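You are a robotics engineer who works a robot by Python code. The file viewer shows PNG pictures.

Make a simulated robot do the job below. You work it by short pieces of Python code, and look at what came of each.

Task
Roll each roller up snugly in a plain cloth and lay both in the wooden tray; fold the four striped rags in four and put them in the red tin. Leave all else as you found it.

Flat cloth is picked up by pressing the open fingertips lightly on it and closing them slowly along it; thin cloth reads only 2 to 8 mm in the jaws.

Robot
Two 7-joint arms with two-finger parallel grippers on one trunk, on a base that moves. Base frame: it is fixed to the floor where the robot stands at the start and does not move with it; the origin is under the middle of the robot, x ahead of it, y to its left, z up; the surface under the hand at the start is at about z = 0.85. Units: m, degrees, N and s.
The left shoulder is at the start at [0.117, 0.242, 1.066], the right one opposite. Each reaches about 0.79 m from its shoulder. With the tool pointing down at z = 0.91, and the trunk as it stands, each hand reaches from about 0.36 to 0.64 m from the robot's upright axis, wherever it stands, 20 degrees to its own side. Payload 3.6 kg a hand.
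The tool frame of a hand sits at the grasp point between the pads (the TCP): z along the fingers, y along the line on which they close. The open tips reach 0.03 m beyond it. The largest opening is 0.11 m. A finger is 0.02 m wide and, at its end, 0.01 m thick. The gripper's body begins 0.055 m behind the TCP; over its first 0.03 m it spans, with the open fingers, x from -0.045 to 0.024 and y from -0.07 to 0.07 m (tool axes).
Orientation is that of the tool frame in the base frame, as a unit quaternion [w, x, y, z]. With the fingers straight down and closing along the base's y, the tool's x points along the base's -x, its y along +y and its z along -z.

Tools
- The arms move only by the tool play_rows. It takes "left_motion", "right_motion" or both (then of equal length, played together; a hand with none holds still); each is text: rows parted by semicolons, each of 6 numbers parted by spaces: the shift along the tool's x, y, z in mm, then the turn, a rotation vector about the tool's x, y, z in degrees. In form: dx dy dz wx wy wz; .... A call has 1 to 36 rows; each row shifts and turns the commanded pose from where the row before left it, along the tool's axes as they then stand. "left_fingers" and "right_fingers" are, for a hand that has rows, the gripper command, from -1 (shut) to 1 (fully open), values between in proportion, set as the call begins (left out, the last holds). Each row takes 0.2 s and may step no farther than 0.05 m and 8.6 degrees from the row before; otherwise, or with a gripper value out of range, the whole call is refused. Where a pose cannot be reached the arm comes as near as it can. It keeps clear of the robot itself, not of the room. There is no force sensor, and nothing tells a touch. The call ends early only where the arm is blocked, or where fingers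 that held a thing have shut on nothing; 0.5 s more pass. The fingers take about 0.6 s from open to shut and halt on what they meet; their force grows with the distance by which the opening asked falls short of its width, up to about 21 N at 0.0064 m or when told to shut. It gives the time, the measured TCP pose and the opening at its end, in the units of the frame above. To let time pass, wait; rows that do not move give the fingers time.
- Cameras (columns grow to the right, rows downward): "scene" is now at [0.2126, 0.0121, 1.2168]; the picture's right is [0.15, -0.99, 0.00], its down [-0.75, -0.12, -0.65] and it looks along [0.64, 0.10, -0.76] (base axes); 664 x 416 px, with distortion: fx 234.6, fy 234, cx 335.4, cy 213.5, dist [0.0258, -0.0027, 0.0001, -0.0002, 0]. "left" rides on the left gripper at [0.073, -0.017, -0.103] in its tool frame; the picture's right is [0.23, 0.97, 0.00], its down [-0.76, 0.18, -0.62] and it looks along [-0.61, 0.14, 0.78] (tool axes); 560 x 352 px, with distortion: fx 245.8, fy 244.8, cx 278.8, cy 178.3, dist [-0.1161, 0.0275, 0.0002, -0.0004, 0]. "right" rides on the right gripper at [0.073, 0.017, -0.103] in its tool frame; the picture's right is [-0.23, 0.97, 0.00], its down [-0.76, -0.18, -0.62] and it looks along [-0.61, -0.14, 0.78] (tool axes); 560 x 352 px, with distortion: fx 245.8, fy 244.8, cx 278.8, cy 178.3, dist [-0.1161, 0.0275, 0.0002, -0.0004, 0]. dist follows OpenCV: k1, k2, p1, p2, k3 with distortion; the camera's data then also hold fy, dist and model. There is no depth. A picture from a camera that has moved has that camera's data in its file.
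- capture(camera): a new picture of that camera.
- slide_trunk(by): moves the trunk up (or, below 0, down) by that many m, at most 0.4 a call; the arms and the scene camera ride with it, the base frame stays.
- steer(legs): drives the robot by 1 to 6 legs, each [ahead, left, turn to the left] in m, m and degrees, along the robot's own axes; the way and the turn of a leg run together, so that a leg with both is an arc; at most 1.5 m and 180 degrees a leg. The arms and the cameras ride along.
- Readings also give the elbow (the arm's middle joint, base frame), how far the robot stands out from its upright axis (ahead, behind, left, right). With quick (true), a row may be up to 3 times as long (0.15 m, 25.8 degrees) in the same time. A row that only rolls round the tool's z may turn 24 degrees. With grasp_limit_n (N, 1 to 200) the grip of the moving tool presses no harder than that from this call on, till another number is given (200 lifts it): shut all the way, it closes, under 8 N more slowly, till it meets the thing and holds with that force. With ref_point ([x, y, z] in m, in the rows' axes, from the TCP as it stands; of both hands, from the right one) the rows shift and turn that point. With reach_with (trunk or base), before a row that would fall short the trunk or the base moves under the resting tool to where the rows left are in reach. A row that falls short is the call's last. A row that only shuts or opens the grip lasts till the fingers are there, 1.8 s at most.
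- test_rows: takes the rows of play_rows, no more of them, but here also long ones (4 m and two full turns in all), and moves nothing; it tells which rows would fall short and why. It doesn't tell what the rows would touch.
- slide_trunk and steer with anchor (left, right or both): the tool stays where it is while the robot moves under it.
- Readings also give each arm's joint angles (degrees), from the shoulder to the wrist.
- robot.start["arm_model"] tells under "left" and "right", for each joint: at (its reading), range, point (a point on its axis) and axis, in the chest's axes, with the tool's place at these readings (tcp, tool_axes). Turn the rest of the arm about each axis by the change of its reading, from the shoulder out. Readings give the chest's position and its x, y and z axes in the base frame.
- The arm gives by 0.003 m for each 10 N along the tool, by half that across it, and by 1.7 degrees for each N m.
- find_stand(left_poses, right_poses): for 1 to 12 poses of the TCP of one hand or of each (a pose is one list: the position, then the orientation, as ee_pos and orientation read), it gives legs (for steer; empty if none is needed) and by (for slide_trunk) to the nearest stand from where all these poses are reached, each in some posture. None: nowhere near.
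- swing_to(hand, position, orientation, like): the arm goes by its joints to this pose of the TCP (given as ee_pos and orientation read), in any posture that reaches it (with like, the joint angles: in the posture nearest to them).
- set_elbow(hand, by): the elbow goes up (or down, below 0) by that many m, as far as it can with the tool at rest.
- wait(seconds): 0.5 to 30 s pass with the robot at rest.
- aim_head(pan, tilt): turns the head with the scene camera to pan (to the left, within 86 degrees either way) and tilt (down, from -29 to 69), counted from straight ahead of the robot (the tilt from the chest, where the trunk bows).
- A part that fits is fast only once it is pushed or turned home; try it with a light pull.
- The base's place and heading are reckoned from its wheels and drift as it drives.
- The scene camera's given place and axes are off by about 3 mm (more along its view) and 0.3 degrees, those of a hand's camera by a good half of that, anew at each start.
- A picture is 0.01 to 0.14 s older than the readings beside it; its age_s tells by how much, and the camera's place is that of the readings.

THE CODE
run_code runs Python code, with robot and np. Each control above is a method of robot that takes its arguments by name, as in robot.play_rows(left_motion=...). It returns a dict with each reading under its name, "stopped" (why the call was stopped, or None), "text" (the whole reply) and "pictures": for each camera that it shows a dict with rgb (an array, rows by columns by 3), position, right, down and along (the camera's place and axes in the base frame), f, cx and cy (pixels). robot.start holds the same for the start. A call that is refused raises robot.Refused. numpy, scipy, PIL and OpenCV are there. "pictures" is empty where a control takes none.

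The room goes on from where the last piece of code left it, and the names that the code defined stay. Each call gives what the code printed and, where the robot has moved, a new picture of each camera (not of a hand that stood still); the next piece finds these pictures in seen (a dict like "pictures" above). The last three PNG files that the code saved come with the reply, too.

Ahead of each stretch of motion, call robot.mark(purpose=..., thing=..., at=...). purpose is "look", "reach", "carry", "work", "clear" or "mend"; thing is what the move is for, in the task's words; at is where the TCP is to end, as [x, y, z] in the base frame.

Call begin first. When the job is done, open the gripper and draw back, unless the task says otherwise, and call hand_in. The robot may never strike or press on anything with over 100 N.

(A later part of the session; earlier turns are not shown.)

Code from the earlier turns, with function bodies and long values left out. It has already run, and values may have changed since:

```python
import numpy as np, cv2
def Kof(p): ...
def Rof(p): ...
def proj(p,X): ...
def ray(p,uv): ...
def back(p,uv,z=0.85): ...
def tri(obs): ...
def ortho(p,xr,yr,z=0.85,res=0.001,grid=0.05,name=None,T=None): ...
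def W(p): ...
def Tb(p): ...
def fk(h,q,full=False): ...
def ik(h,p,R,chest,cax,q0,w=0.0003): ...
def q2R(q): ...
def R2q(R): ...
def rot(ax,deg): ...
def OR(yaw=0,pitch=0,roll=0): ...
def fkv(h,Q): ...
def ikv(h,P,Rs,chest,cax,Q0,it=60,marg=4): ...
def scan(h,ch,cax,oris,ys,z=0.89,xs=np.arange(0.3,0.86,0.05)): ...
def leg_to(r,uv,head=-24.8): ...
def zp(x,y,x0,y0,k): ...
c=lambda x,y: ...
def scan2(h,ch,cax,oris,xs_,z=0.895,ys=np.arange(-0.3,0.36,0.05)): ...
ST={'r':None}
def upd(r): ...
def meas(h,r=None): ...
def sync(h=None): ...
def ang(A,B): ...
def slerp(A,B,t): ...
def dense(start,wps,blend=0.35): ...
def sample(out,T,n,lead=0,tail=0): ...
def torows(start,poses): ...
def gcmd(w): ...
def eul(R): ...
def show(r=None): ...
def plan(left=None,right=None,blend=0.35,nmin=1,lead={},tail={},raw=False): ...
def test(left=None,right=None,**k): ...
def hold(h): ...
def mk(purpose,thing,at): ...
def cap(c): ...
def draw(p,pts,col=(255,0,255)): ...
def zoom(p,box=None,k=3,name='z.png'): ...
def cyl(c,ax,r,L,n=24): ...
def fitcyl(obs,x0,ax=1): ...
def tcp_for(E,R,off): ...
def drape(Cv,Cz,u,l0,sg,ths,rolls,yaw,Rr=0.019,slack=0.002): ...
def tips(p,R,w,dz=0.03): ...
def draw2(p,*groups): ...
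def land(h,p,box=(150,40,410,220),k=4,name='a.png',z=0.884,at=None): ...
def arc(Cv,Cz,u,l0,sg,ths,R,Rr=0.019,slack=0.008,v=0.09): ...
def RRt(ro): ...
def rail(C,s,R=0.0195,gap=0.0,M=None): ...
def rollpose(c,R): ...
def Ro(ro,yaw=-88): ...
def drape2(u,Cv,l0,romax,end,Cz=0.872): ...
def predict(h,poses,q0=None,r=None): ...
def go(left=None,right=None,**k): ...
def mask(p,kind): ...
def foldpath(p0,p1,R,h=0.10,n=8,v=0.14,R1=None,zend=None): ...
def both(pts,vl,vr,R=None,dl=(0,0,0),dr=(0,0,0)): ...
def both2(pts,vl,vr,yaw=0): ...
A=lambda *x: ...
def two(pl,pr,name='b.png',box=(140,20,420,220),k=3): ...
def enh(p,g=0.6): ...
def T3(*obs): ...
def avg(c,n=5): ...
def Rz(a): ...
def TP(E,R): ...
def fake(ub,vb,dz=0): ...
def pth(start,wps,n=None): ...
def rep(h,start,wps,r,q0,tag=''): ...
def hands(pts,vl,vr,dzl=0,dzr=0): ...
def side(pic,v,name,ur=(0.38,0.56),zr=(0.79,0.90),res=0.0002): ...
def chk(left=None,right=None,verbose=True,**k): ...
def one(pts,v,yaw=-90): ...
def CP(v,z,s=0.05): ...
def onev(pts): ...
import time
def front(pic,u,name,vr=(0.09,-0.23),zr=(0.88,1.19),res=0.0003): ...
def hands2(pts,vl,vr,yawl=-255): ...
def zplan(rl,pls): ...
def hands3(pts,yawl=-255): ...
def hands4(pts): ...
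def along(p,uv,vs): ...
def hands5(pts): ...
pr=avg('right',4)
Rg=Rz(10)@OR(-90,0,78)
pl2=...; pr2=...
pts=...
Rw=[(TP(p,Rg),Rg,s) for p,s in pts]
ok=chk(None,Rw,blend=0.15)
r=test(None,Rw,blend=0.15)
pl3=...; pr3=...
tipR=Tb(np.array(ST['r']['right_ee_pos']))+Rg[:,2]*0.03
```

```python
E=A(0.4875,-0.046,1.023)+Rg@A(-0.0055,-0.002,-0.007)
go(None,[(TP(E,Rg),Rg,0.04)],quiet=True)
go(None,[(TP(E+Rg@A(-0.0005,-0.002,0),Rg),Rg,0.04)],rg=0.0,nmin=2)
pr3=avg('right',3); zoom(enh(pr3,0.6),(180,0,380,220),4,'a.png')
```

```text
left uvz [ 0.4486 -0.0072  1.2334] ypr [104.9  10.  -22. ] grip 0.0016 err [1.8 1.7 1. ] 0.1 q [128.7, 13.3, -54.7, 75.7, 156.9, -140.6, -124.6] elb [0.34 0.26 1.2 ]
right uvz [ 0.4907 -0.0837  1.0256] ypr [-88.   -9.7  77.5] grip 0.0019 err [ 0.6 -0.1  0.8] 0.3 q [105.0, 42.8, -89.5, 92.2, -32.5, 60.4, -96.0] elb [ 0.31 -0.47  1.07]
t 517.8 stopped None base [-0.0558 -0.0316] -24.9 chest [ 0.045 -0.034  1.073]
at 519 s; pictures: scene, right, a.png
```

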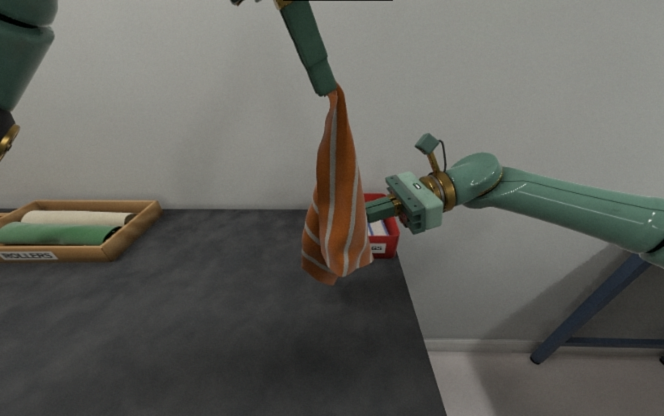

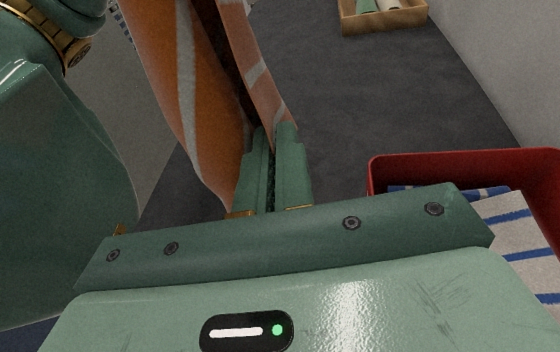

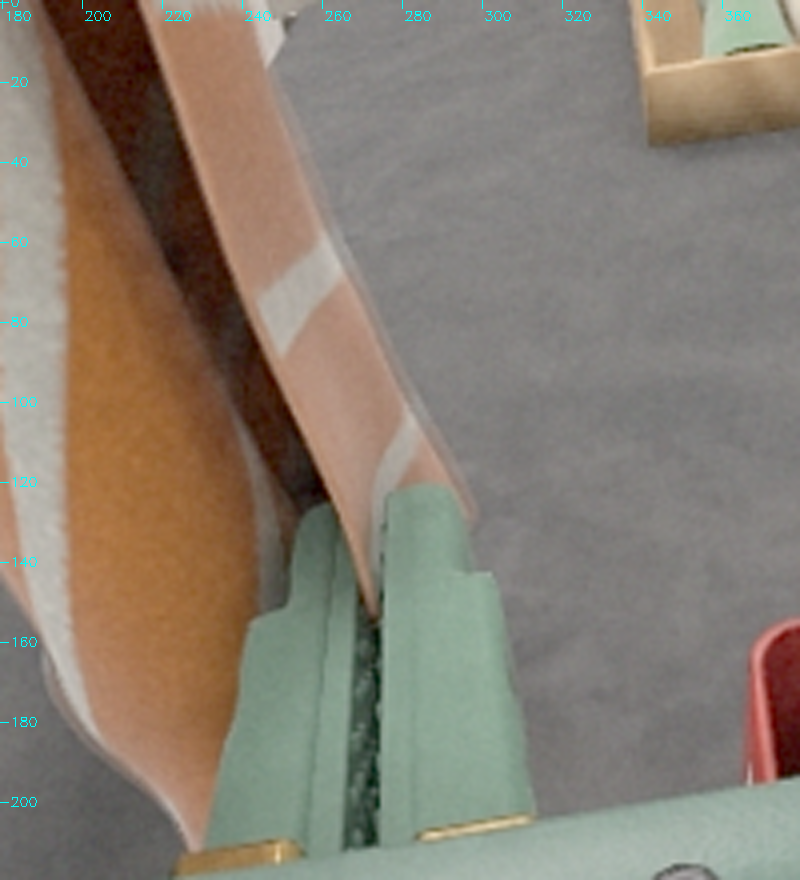

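```python
La=OR(-258,11,-32); Lb=OR(-260,12,-42)
Ra=Rz(5)@OR(-90,6,45); Rb=OR(-90,13,2)
Lw=[(TP((0.47,0.0,1.19),La),La,0.1),(TP((0.49,0.012,1.13),Lb),Lb,0.1)]
Rw=[(TP((0.488,-0.148,1.062),Ra),Ra,0.12),(TP((0.49,-0.193,1.12),Rb),Rb,0.12)]
ok=chk(Lw,Rw); r=test(Lw,Rw)
if ok and 'every row' in r['text']:
    mk('work','orange striped rag',Rw[-1][0])
    go(Lw,Rw)
    time.sleep(2.5)
    ps=cap('scene'); pr=cap('right'); pl=cap('left')
    front(enh(ps,0.8),0.492,'a.png',zr=(0.86,1.17)); two(enh(pl,0.8),enh(pr,0.8),'b.png',box=(140,0,420,220),k=3)
```

```text
left 10 rows; elbow min z 1.052 end [0.36 0.3  1.05] ik err 0.0000 margins [45. 38. 96. 48. 10. 25. 34.] q end [  98.   20.  -32.   96.  134. -129. -138.]
right 10 rows; elbow min z 9.000 end [ 0.24 -0.4   1.3 ] ik err 0.0000 margins [ 9. 51. 26. 47. 81. 64. 83.] q end [ 161.   28. -121.   89.  -83.  100.  -72.]
10 rows: every row is in reach
left uvz [0.485  0.0337 1.1529] ypr [100.1  11.8 -41.9] grip 0.0016 err [1.2 2.1 1.1] 0.2 q [98.2, 20.5, -32.2, 96.0, 134.2, -128.0, -138.5] elb [0.36 0.3  1.06]
right uvz [ 0.4836 -0.1932  1.151 ] ypr [-90.1  12.7   1.8] grip 0.0019 err [0.4 0.9 1.8] 0.3 q [157.6, 29.8, -115.0, 88.9, -88.7, 105.3, -71.8] elb [ 0.25 -0.41  1.29]
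t 522.2 stopped None base [-0.0558 -0.0316] -24.9 chest [ 0.0447 -0.0339  1.0735]
at 523 s; pictures: scene, right, left, a.png, b.png
```

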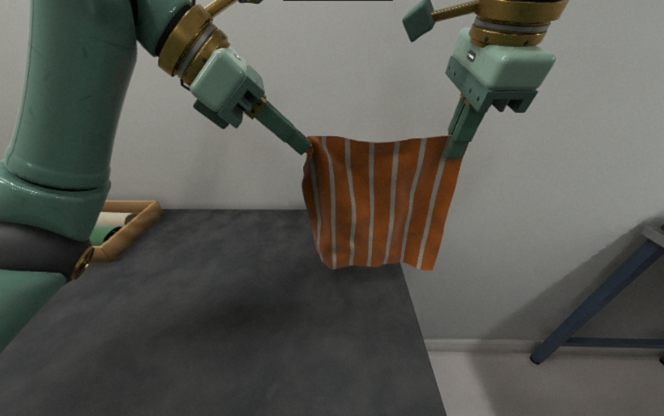

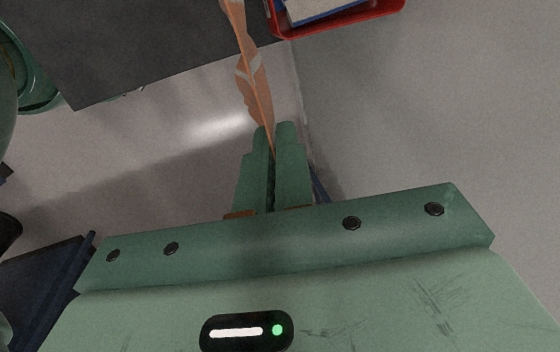

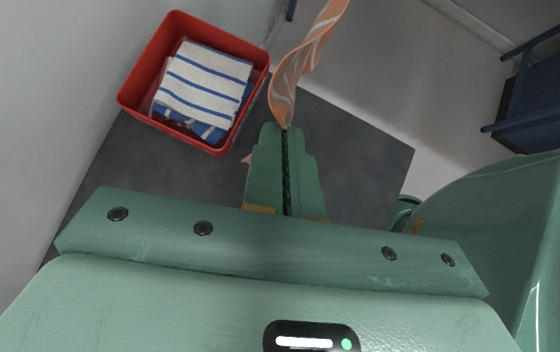

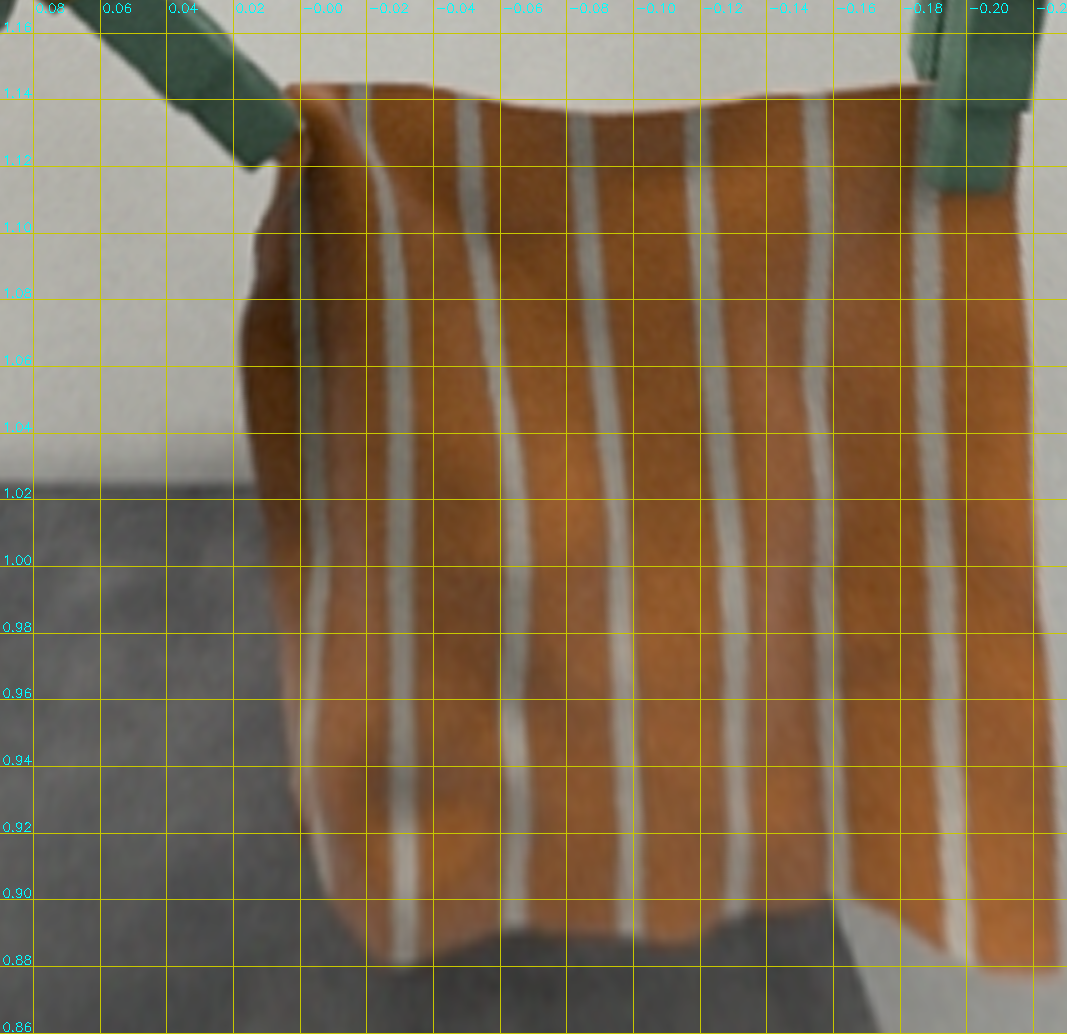

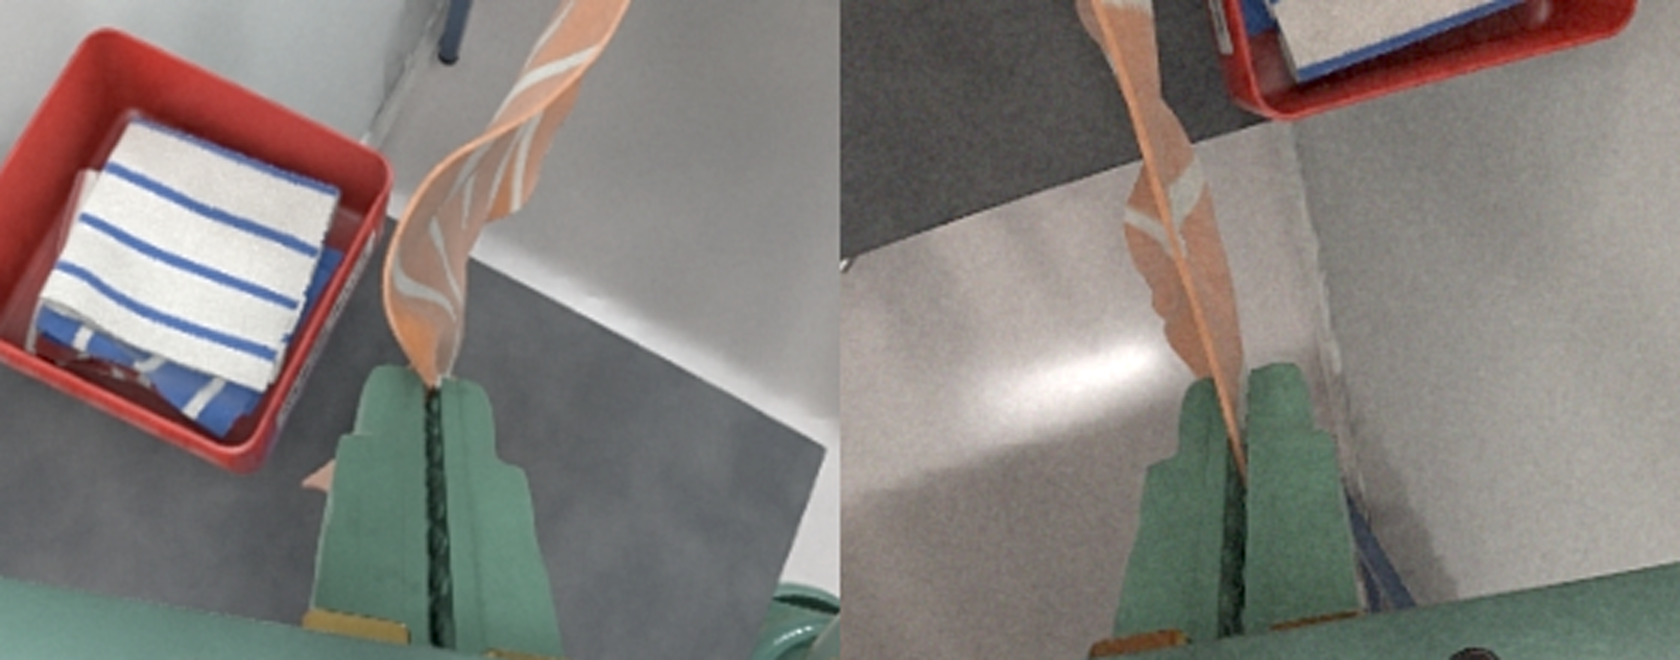

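```python
Lb=OR(-260,12,-22); Rb=OR(-90,12,2)
Lw=[(TP((0.512,0.024,1.112),Lb),Lb,0.05)]
Rw=[(TP((0.512,-0.195,1.104),Rb),Rb,0.05)]
ok=chk(Lw,Rw,nmin=5); r=test(Lw,Rw)
if ok and 'every row' in r['text']:
    mk('work','orange striped rag',Rw[-1][0])
    go(Lw,Rw,nmin=5)
    time.sleep(2.5)
    ps=cap('scene'); pr=cap('right'); pl=cap('left')
    front(enh(ps,0.8),0.514,'a.png',zr=(0.85,1.16)); two(enh(pl,0.8),enh(pr,0.8),'b.png',box=(140,0,420,220),k=3)
```

```text
left 5 rows; elbow min z 1.066 end [0.36 0.29 1.11] ik err 0.0000 margins [60. 42. 99. 50. 22. 24. 34.] q end [ 110.   19.  -48.   85.  142. -140. -137.]
right 5 rows; elbow min z 9.000 end [ 0.26 -0.4   1.27] ik err 0.0000 margins [13. 52. 31. 55. 75. 60. 99.] q end [ 154.   29. -116.   86.  -89.  103.  -73.]
3 rows: every row is in reach
left uvz [0.5069 0.0367 1.1408] ypr [ 99.9  12.  -21.9] grip 0.0016 err [1.2 1.7 1.6] 0.1 q [110.6, 18.9, -48.2, 84.8, 141.9, -139.9, -137.4] elb [0.36 0.29 1.11]
right uvz [ 0.5059 -0.1956  1.1347] ypr [-90.1  11.8   1.7] grip 0.0019 err [0.2 0.4 1.4] 0.3 q [152.5, 29.3, -112.8, 85.4, -92.4, 106.2, -73.6] elb [ 0.27 -0.4   1.27]
t 524.7 stopped None base [-0.0558 -0.0316] -24.9 chest [ 0.0448 -0.034   1.0732]
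at 525 s; pictures: scene, right, left, a.png, b.png
```

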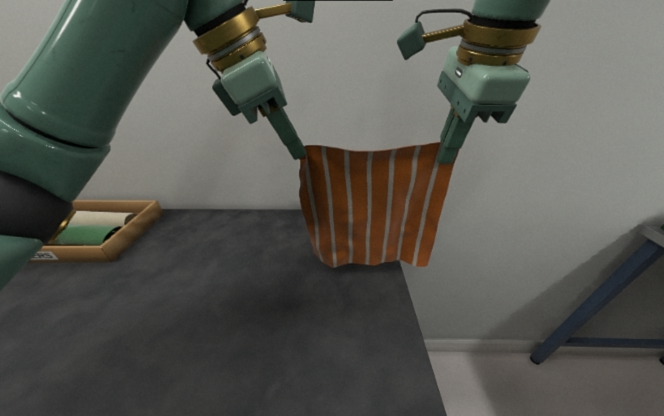

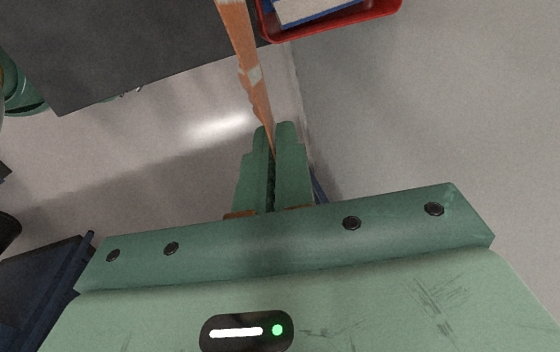

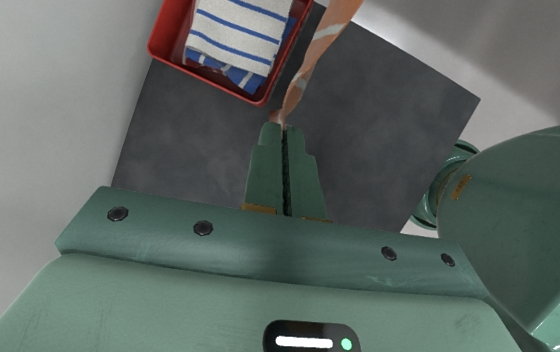

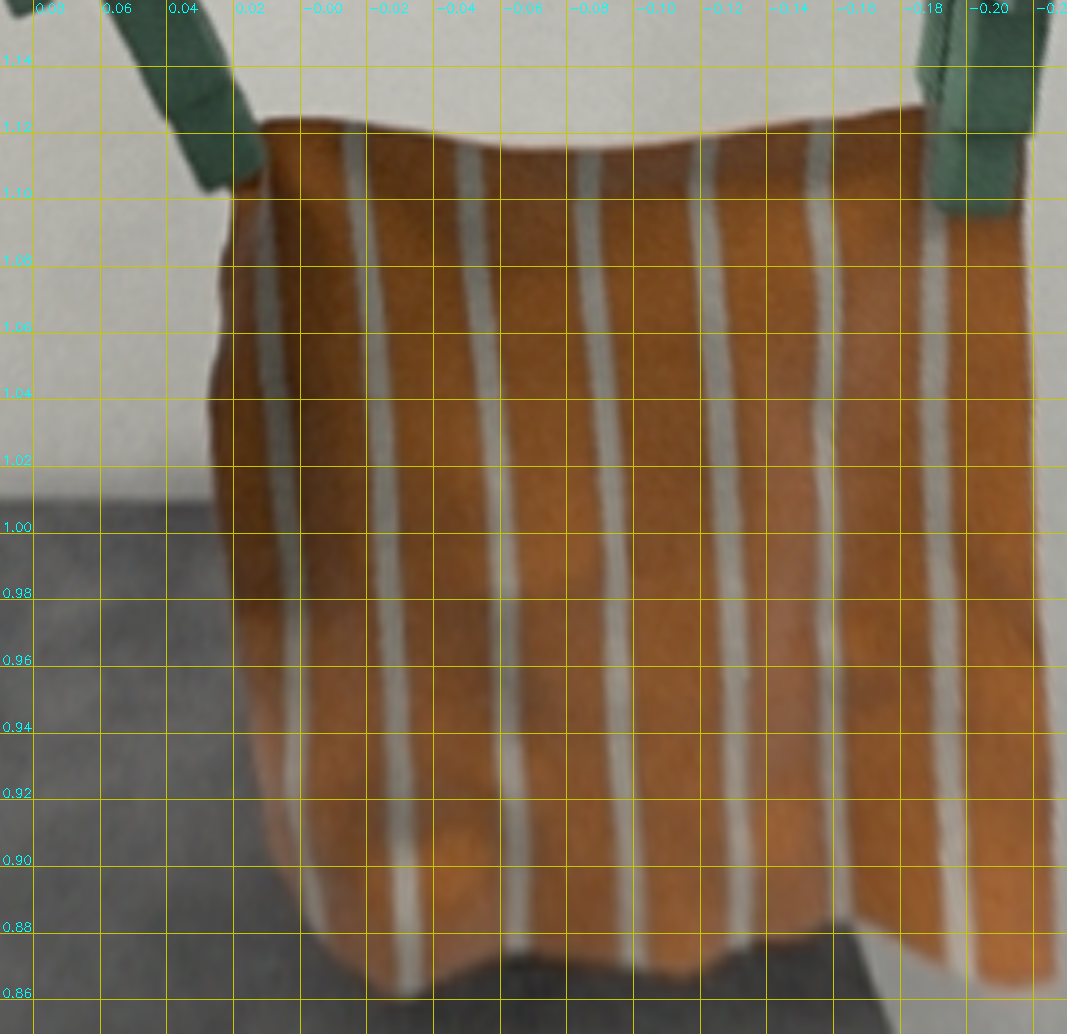

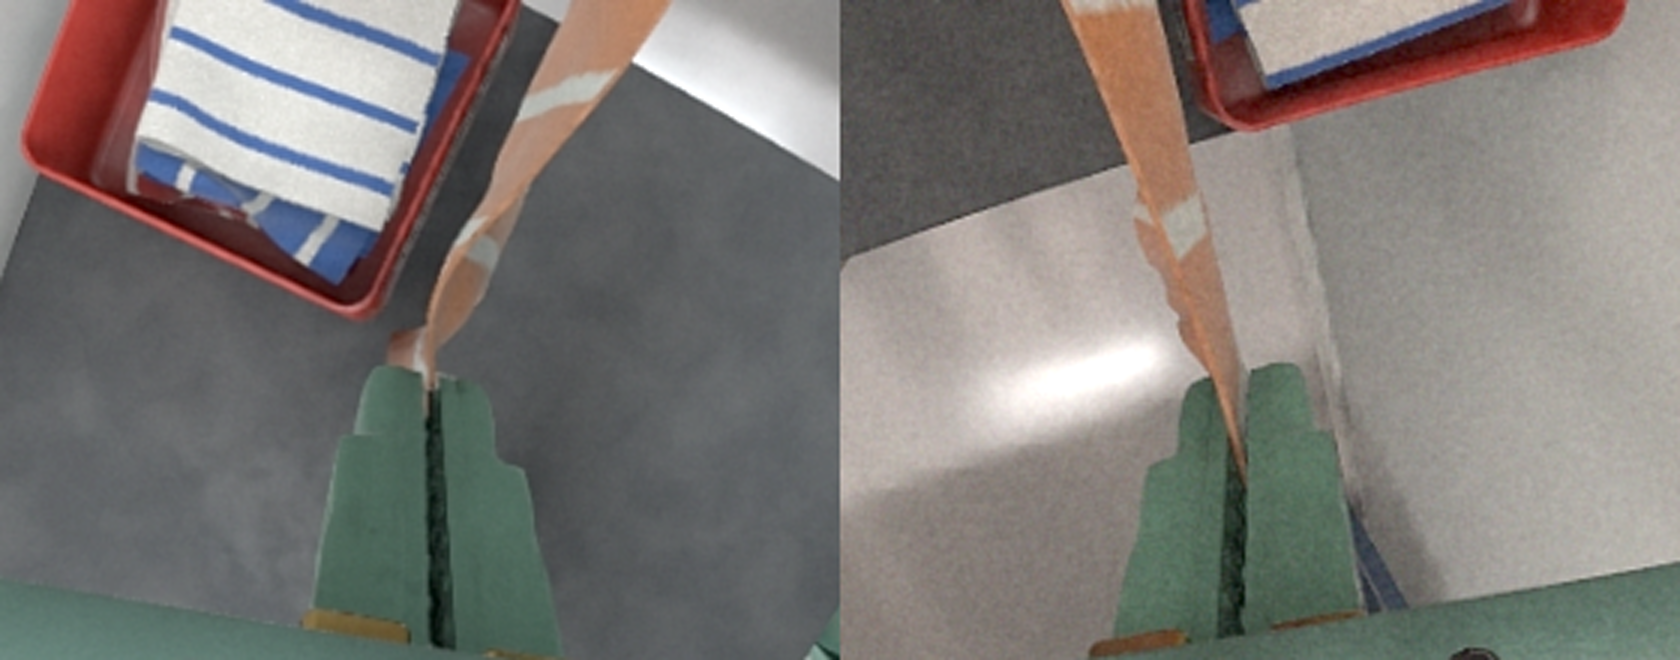

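```python
VL,VR=0.034,-0.189
Lw,Rw=hands4([(0.518,0,1.097,12,1,0.05,0,0.016,-258,12,-15),(0.508,0,1.079,11,0,0.08,0,0.016,-257,11,-13),(0.476,0,1.05,9,0,0.11,0,0.016,-256,9,-12),(0.424,0,1.0,4,0,0.11,-0.003,0.016,-255,4,-12),(0.366,0,0.955,0,0,0.09,-0.003,0.016,-255,0,-12)])
L2,R2_=hands4([(0.378,0,0.946,-2,0,0.07,0,0.016,-254,-2,-12),(0.415,0,0.937,-9,0,0.1,0.008,0.013,-252,-8,-12),(0.457,0,0.906,-17,0,0.1,0.013,0.009,-250,-14,-12),(0.485,0,0.871,-23,0,0.07,0.016,0.0,-248,-18,-12)])
ok=chk(Lw+L2,Rw+R2_,blend=0.25); r=test(Lw+L2,Rw+R2_,blend=0.25)
if ok and 'every row' in r['text']:
    mk('work','orange striped rag',Rw[-1][0])
    go(Lw,Rw,blend=0.25)
    ps=avg('scene',3); pr=avg('right',3); pl=avg('left',3)
    ortho(enh(pl,0.8),(0.32,0.56),(-0.20,0.10),z=0.854,res=0.0003,T=W,name='a.png',grid=0.02)
    ortho(enh(pr,0.8),(0.32,0.56),(-0.26,0.0),z=0.854,res=0.0003,T=W,name='b.png',grid=0.02)
    ortho(enh(ps,0.8),(0.32,0.56),(-0.24,0.08),z=0.854,res=0.0003,T=W,name='c.png',grid=0.02)
```

```text
left 22 rows; elbow min z 1.003 end [0.36 0.27 1.  ] ik err 0.0000 margins [55. 39. 84. 24. 15. 20. 31.] q end [  91.   16.  -62.   71.  144. -140. -141.]
right 22 rows; elbow min z 9.000 end [ 0.35 -0.36  1.15] ik err 0.0000 margins [19. 44. 25. 20. 71. 56. 89.] q end [ 124.   21. -122.   74.  -84.  108.  -83.]
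22 rows: every row is in reach
left uvz [0.3634 0.0427 1.0022] ypr [105.1   0.  -12.2] grip 0.0016 err [0.4 2.4 1.9] 0.2 q [103.9, 31.3, -63.8, 121.2, 145.6, -124.5, -119.5] elb [0.34 0.35 1.07]
right uvz [ 0.3656 -0.1888  0.9867] ypr [-89.9  -0.1  -0.1] grip 0.0019 err [-0.4  0.2  1.7] 0.1 q [142.9, 41.1, -110.0, 124.4, -92.7, 96.0, -43.0] elb [ 0.27 -0.46  1.21]
t 528.1 stopped None base [-0.0558 -0.0316] -24.9 chest [ 0.0448 -0.0338  1.0731]
at 528 s; pictures: scene, right, left, a.png, b.png, c.png
```

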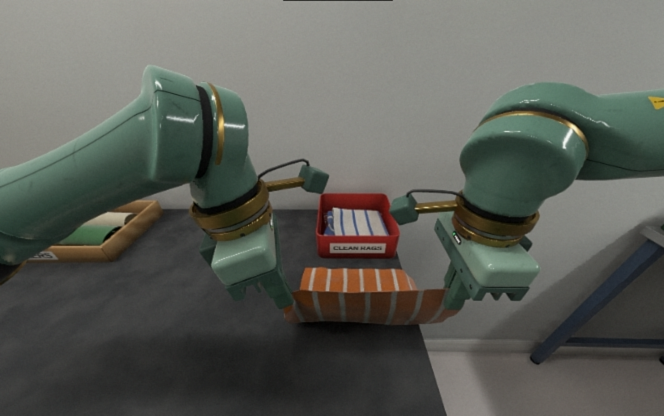

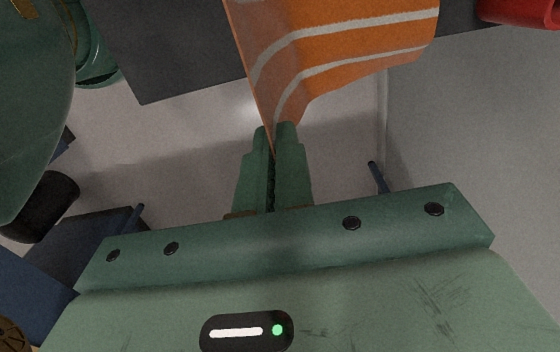

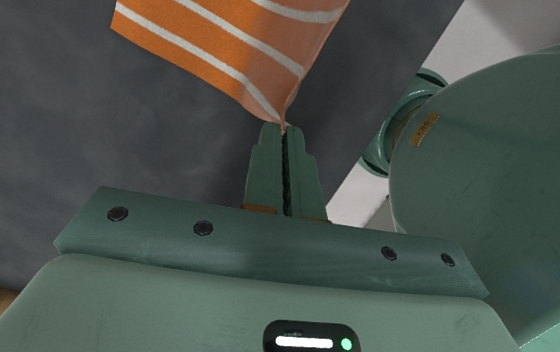

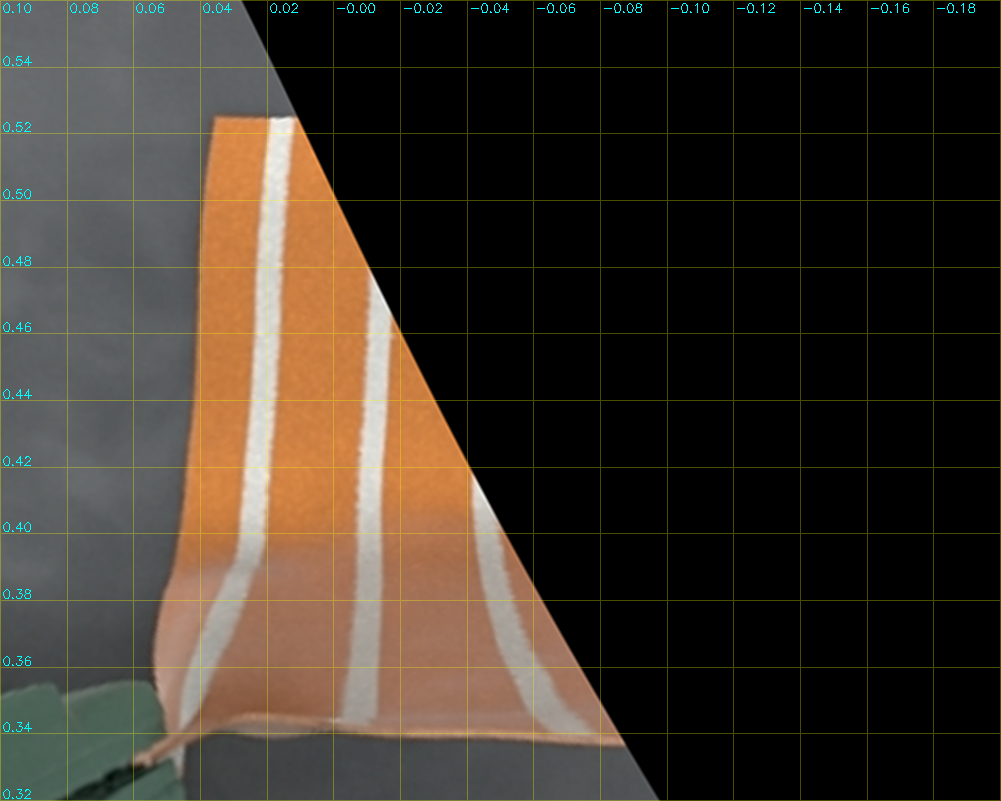

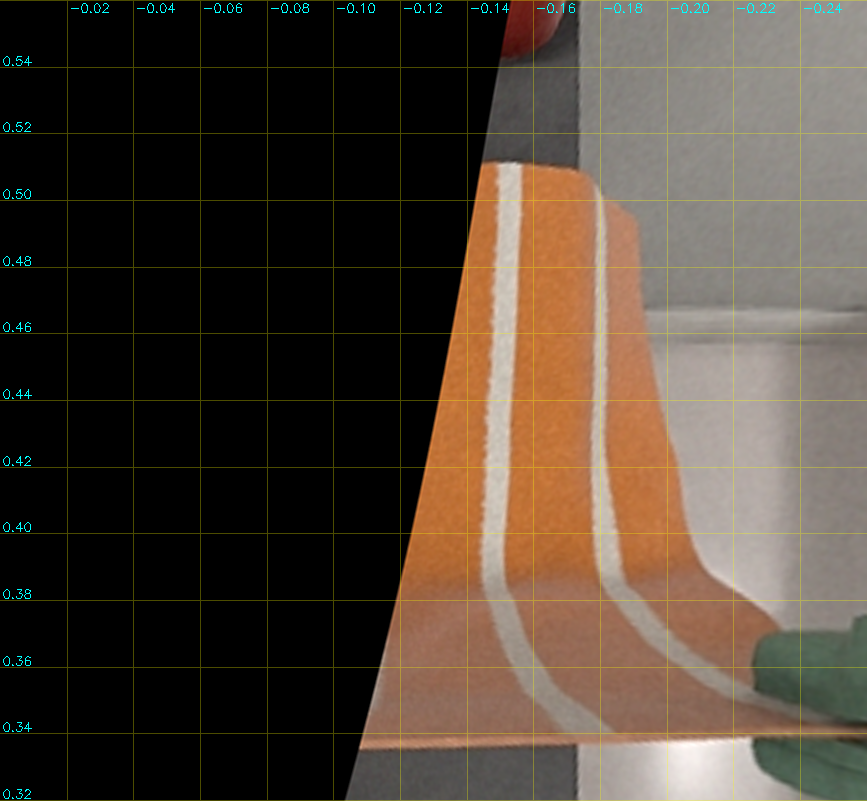

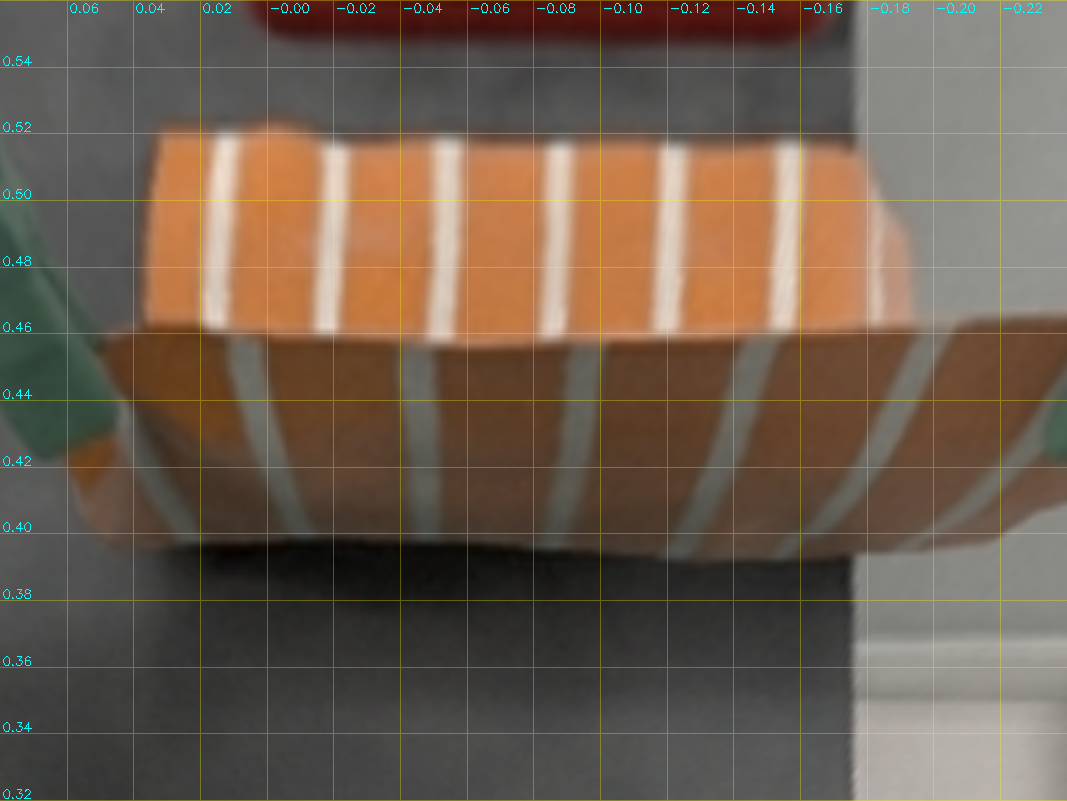

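```python
VL,VR=0.022,-0.199
L2,R2_=hands4([(0.378,0.009,0.945,-2,0,0.07,0.003,0.016,-254,-2,-12),(0.415,0.006,0.937,-9,0,0.1,0.012,0.013,-252,-8,-12),(0.457,0.002,0.906,-17,0,0.1,0.019,0.008,-250,-14,-12),(0.484,0,0.871,-23,0,0.07,0.023,-0.002,-248,-18,-12)])
ok=chk(L2,R2_,blend=0.25); r=test(L2,R2_,blend=0.25)
if ok and 'every row' in r['text']:
    mk('work','orange striped rag',R2_[-1][0])
    go(L2,R2_,blend=0.25)
    ps=avg('scene',3); pr=avg('right',3); pl=avg('left',3)
    ortho(enh(ps,0.8),(0.34,0.56),(-0.24,0.08),z=0.858,res=0.0003,T=W,name='a.png',grid=0.02)
    two(enh(pl,0.7),enh(pr,0.7),'b.png',box=(110,0,410,220),k=3)
```

```text
left 12 rows; elbow min z 1.013 end [0.37 0.26 1.01] ik err 0.0000 margins [67. 37. 80. 26. 17. 29. 27.] q end [  93.   14.  -66.   68.  143. -135. -145.]
right 12 rows; elbow min z 9.000 end [ 0.35 -0.37  1.15] ik err 0.0000 margins [29. 46. 26. 22. 71. 55. 88.] q end [ 124.   23. -121.   75.  -85.  109.  -84.]
12 rows: every row is in reach
left uvz [0.5164 0.0295 0.8979] ypr [111.7 -18.3 -12.2] grip 0.0016 err [0.2 1.6 1. ] 0.5 q [93.4, 14.5, -66.5, 67.7, 143.7, -134.9, -145.5] elb [0.37 0.26 1.02]
right uvz [ 0.4951 -0.1995  0.9001] ypr [-90.2 -23.    0.1] grip 0.0019 err [-0.6 -0.5  1.5] 0.2 q [124.5, 22.8, -121.6, 75.4, -85.2, 108.7, -83.3] elb [ 0.35 -0.37  1.15]
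t 531.3 stopped None base [-0.0558 -0.0316] -24.9 chest [ 0.0448 -0.034   1.0731]
at 531 s; pictures: scene, right, left, a.png, b.png
```

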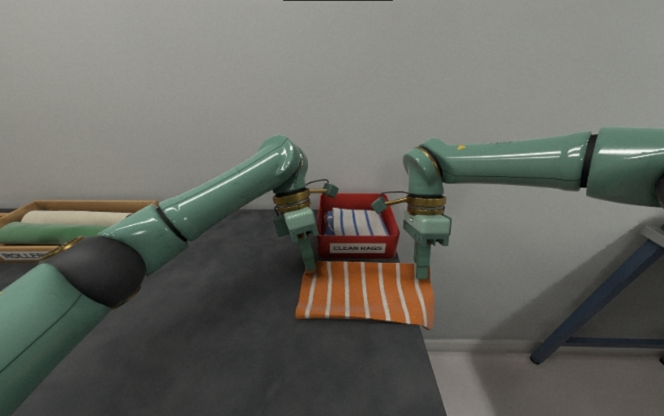

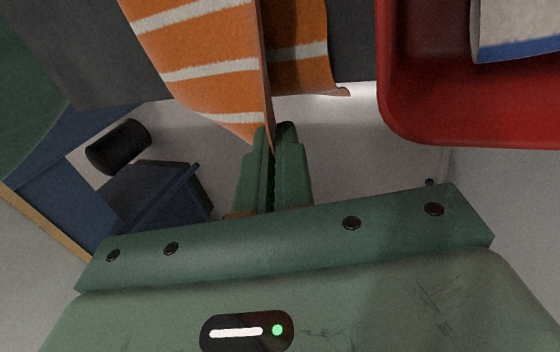

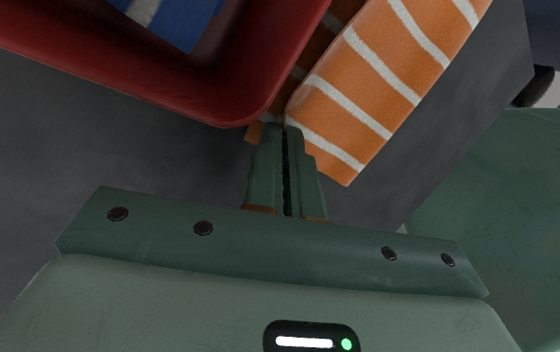

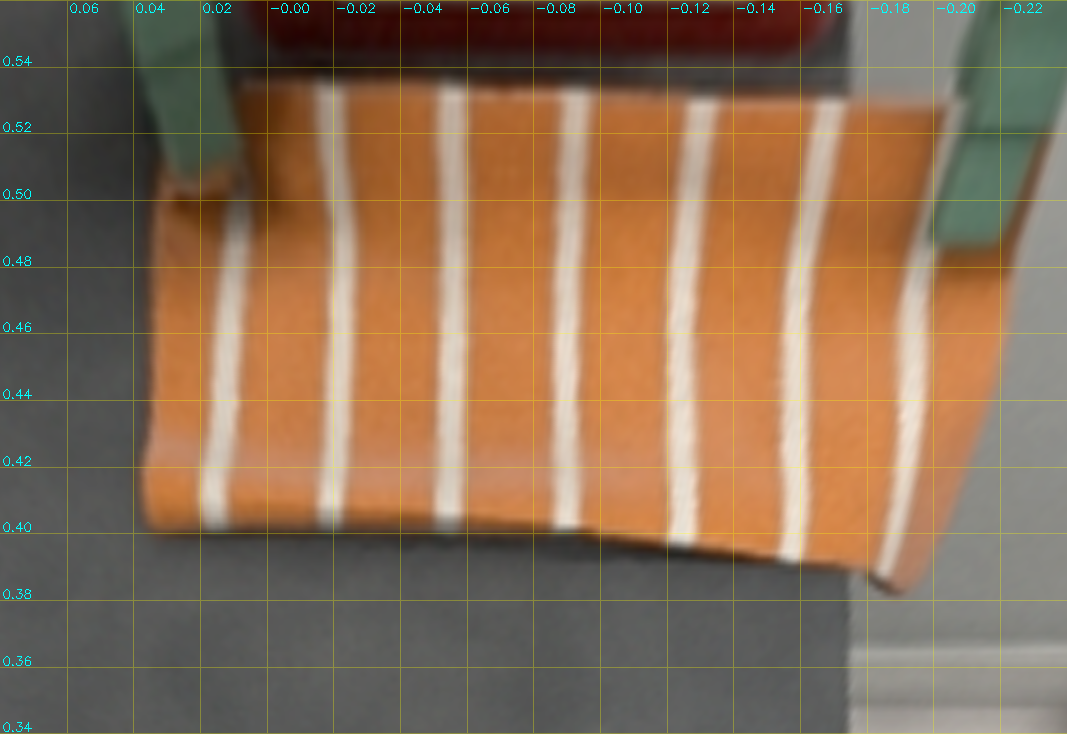

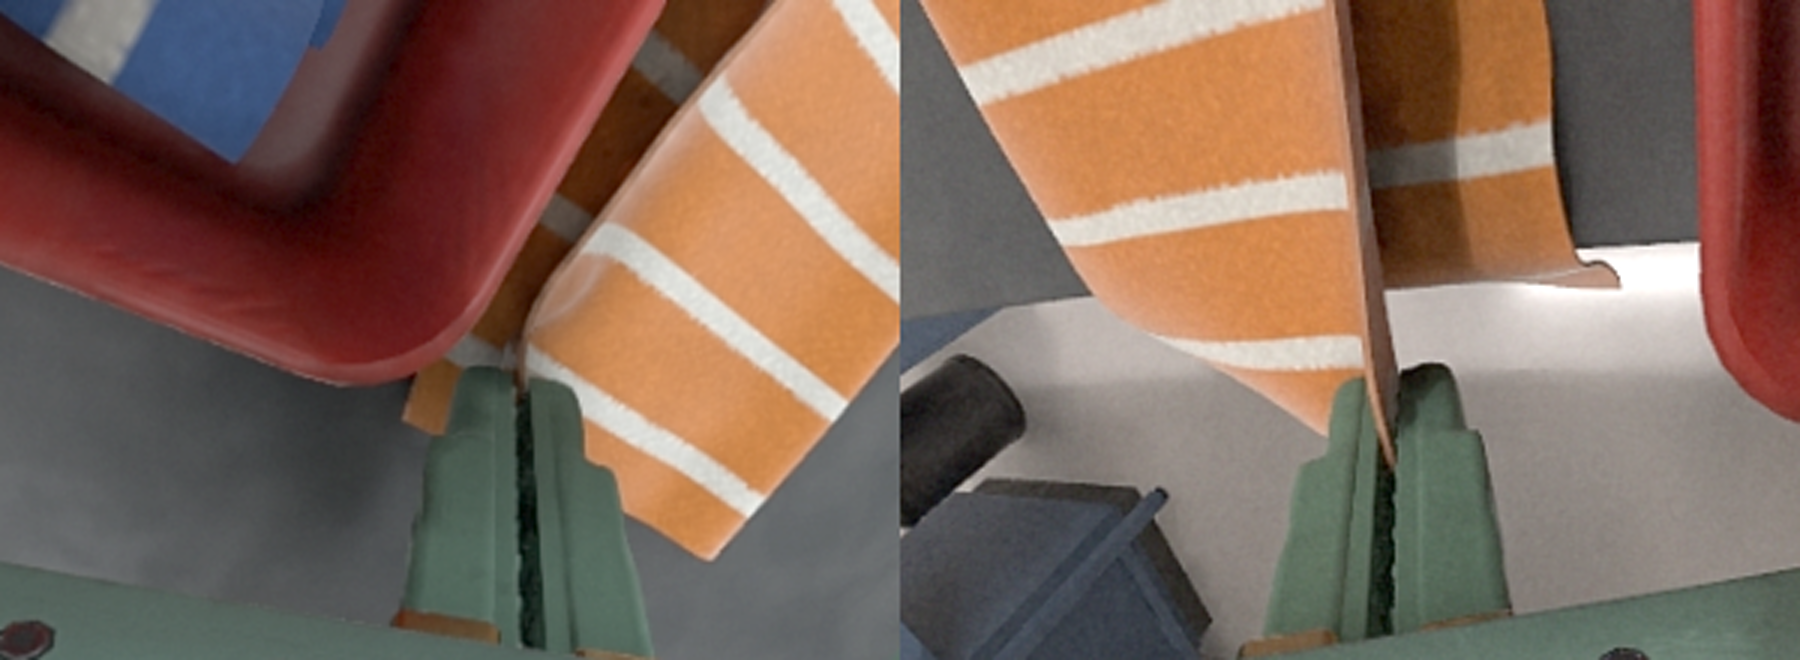

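```python
Rc=OR(-180,0,105); UC=0.451
R1=OR(-90,-22,0); L1=OR(-248,-18,-12)
Lw=[(TP((0.508,0.05,0.882),L1),L1,0.08),(A(0.49,0.13,0.98),OR(-235,-3,-8),0.18),(A(0.43,0.22,1.02),OR(-200,10,0),0.18)]
Rw=[(TP((0.486,-0.243,0.878),R1),R1,0.08),(TP((0.47,-0.28,0.872),OR(-120,-8,30)),OR(-120,-8,30),0.15),(TP((UC,-0.25,0.835),Rc),Rc,0.15)]
kw=dict(lead={'left':1,'right':1},tail={'left':5},blend=0.3)
ok=chk(Lw,Rw,**kw); r=test(Lw,Rw,**kw)
if ok and 'every row' in r['text']:
    mk('clear','orange striped rag',Rw[-1][0])
    go(Lw,Rw,lg=0.015,rg=0.015,**kw)
    ps=avg('scene',3); pr=avg('right',4); pl=avg('left',3)
    ortho(enh(ps,0.8),(0.34,0.56),(-0.24,0.08),z=0.858,res=0.0003,T=W,name='a.png',grid=0.02)
    zoom(enh(pr,0.6),(130,0,430,220),4,'b.png')
    side(enh(pr,0.6),-0.188,'c.png',ur=(0.36,0.54),zr=(0.78,0.89))
```

```text
left 19 rows; elbow min z 1.014 end [0.25 0.45 1.11] ik err 0.0000 margins [53. 37. 71. 27. 17. 28. 27.] q end [ 117.   57.  -76.  117.  144. -129.  -92.]
right 19 rows; elbow min z 9.000 end [ 0.24 -0.52  0.97] ik err 0.0000 margins [44. 45. 24. 53. 78. 55. 86.] q end [  77.   55. -103.   72.  -12.  101.  -75.]
19 rows: every row is in reach
left uvz [0.4315 0.2219 1.0217] ypr [159.8   9.5  -0.2] grip 0.0147 err [1.5 1.9 1.7] 0.5 q [117.2, 56.7, -76.1, 116.8, 145.0, -129.7, -92.0] elb [0.25 0.45 1.11]
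right uvz [ 0.4503 -0.2797  0.8294] ypr [179.9   0.2 104.7] grip 0.015 err [-0.7 -0.8  2.2] 0.4 q [77.7, 56.1, -104.1, 73.8, -11.5, 100.1, -75.0] elb [ 0.24 -0.52  0.97]
t 535.8 stopped None base [-0.0558 -0.0316] -24.9 chest [ 0.0454 -0.0338  1.0723]
at 536 s; pictures: scene, right, left, a.png, b.png, c.png
```

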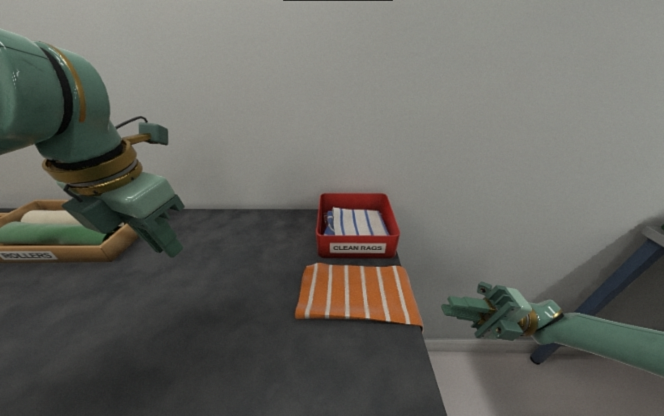

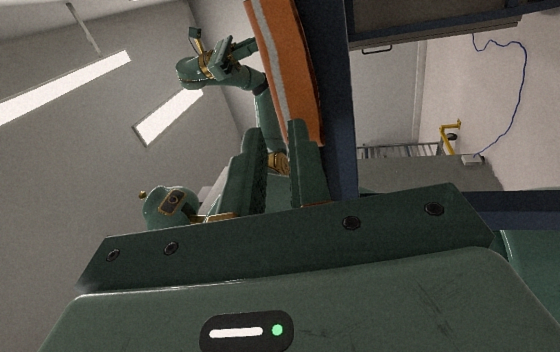

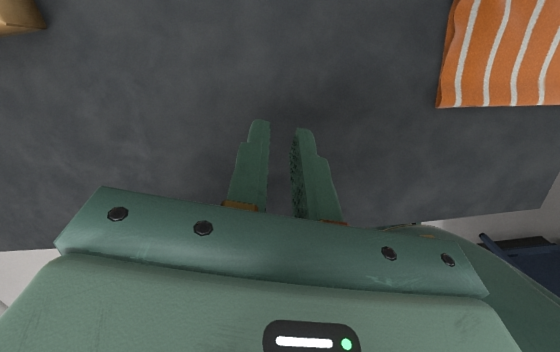

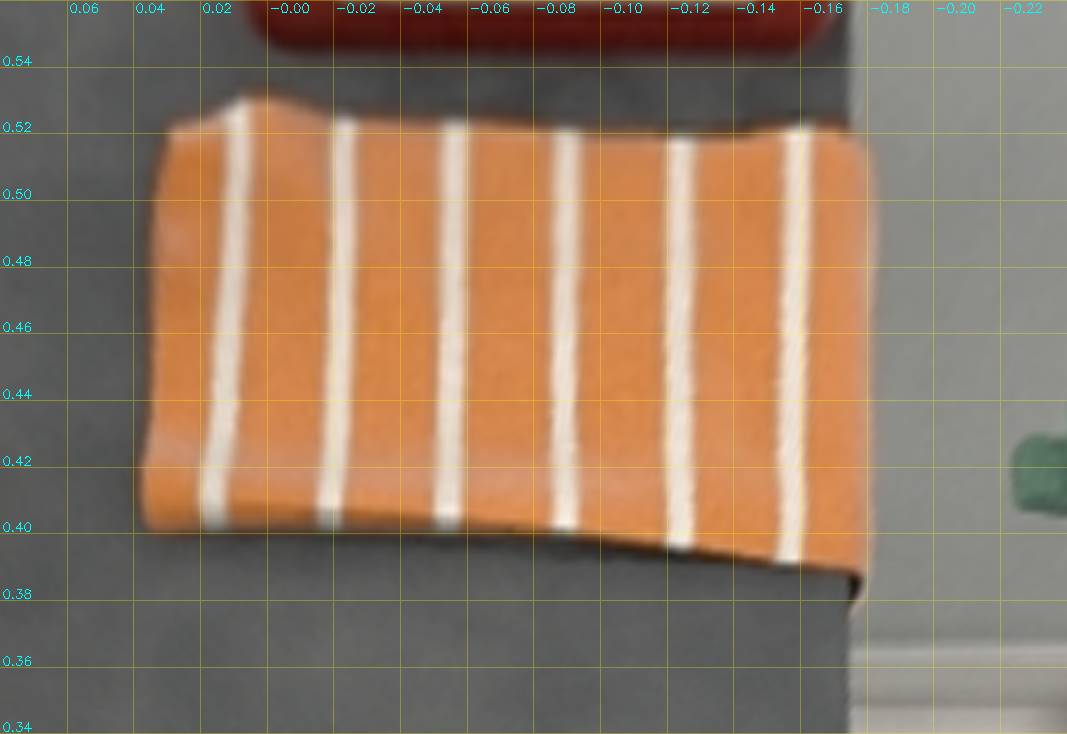

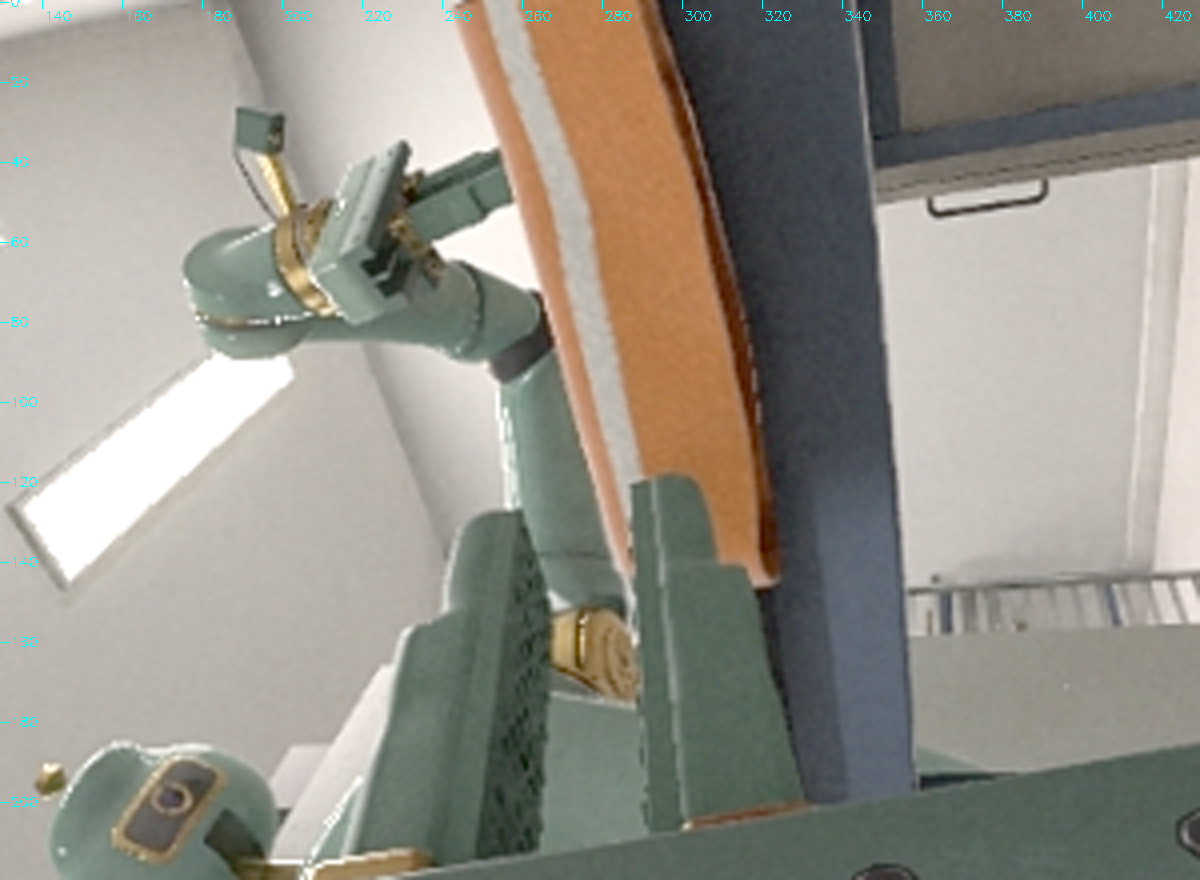

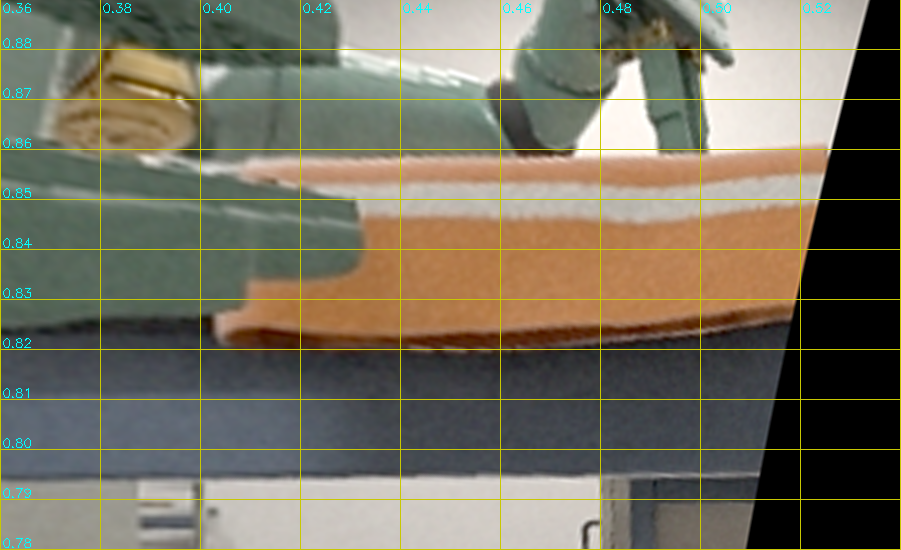

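```python
UC=0.458
pr_a=pr
mk('reach','orange striped rag',CP(-0.184,0.859)[0])
go(None,[CP(-0.232,0.834,0.06),CP(-0.204,0.839,0.08)],rg=0.06)
pr=avg('right',4)
zoom(enh(pr,0.55),(200,0,400,220),5,'a.png'); zoom(enh(pr_a,0.55),(260,90,360,170),8,'b.png')
```

```text
left uvz [0.4317 0.2218 1.0215] ypr [159.8   9.5  -0.2] grip 0.0147 err [1.7 1.8 1.5] 0.5 q [117.2, 56.6, -76.1, 116.8, 145.0, -129.7, -92.0] elb [0.25 0.45 1.11]
right uvz [ 0.4572 -0.2337  0.8337] ypr [179.7   0.2 104.8] grip 0.0595 err [-0.8 -0.7  2.5] 0.4 q [77.8, 53.2, -102.5, 78.1, -7.1, 90.6, -71.6] elb [ 0.25 -0.51  0.96]
t 537.1 stopped None base [-0.0558 -0.0316] -24.9 chest [ 0.0455 -0.0338  1.0723]
at 537 s; pictures: scene, right, a.png, b.png
```

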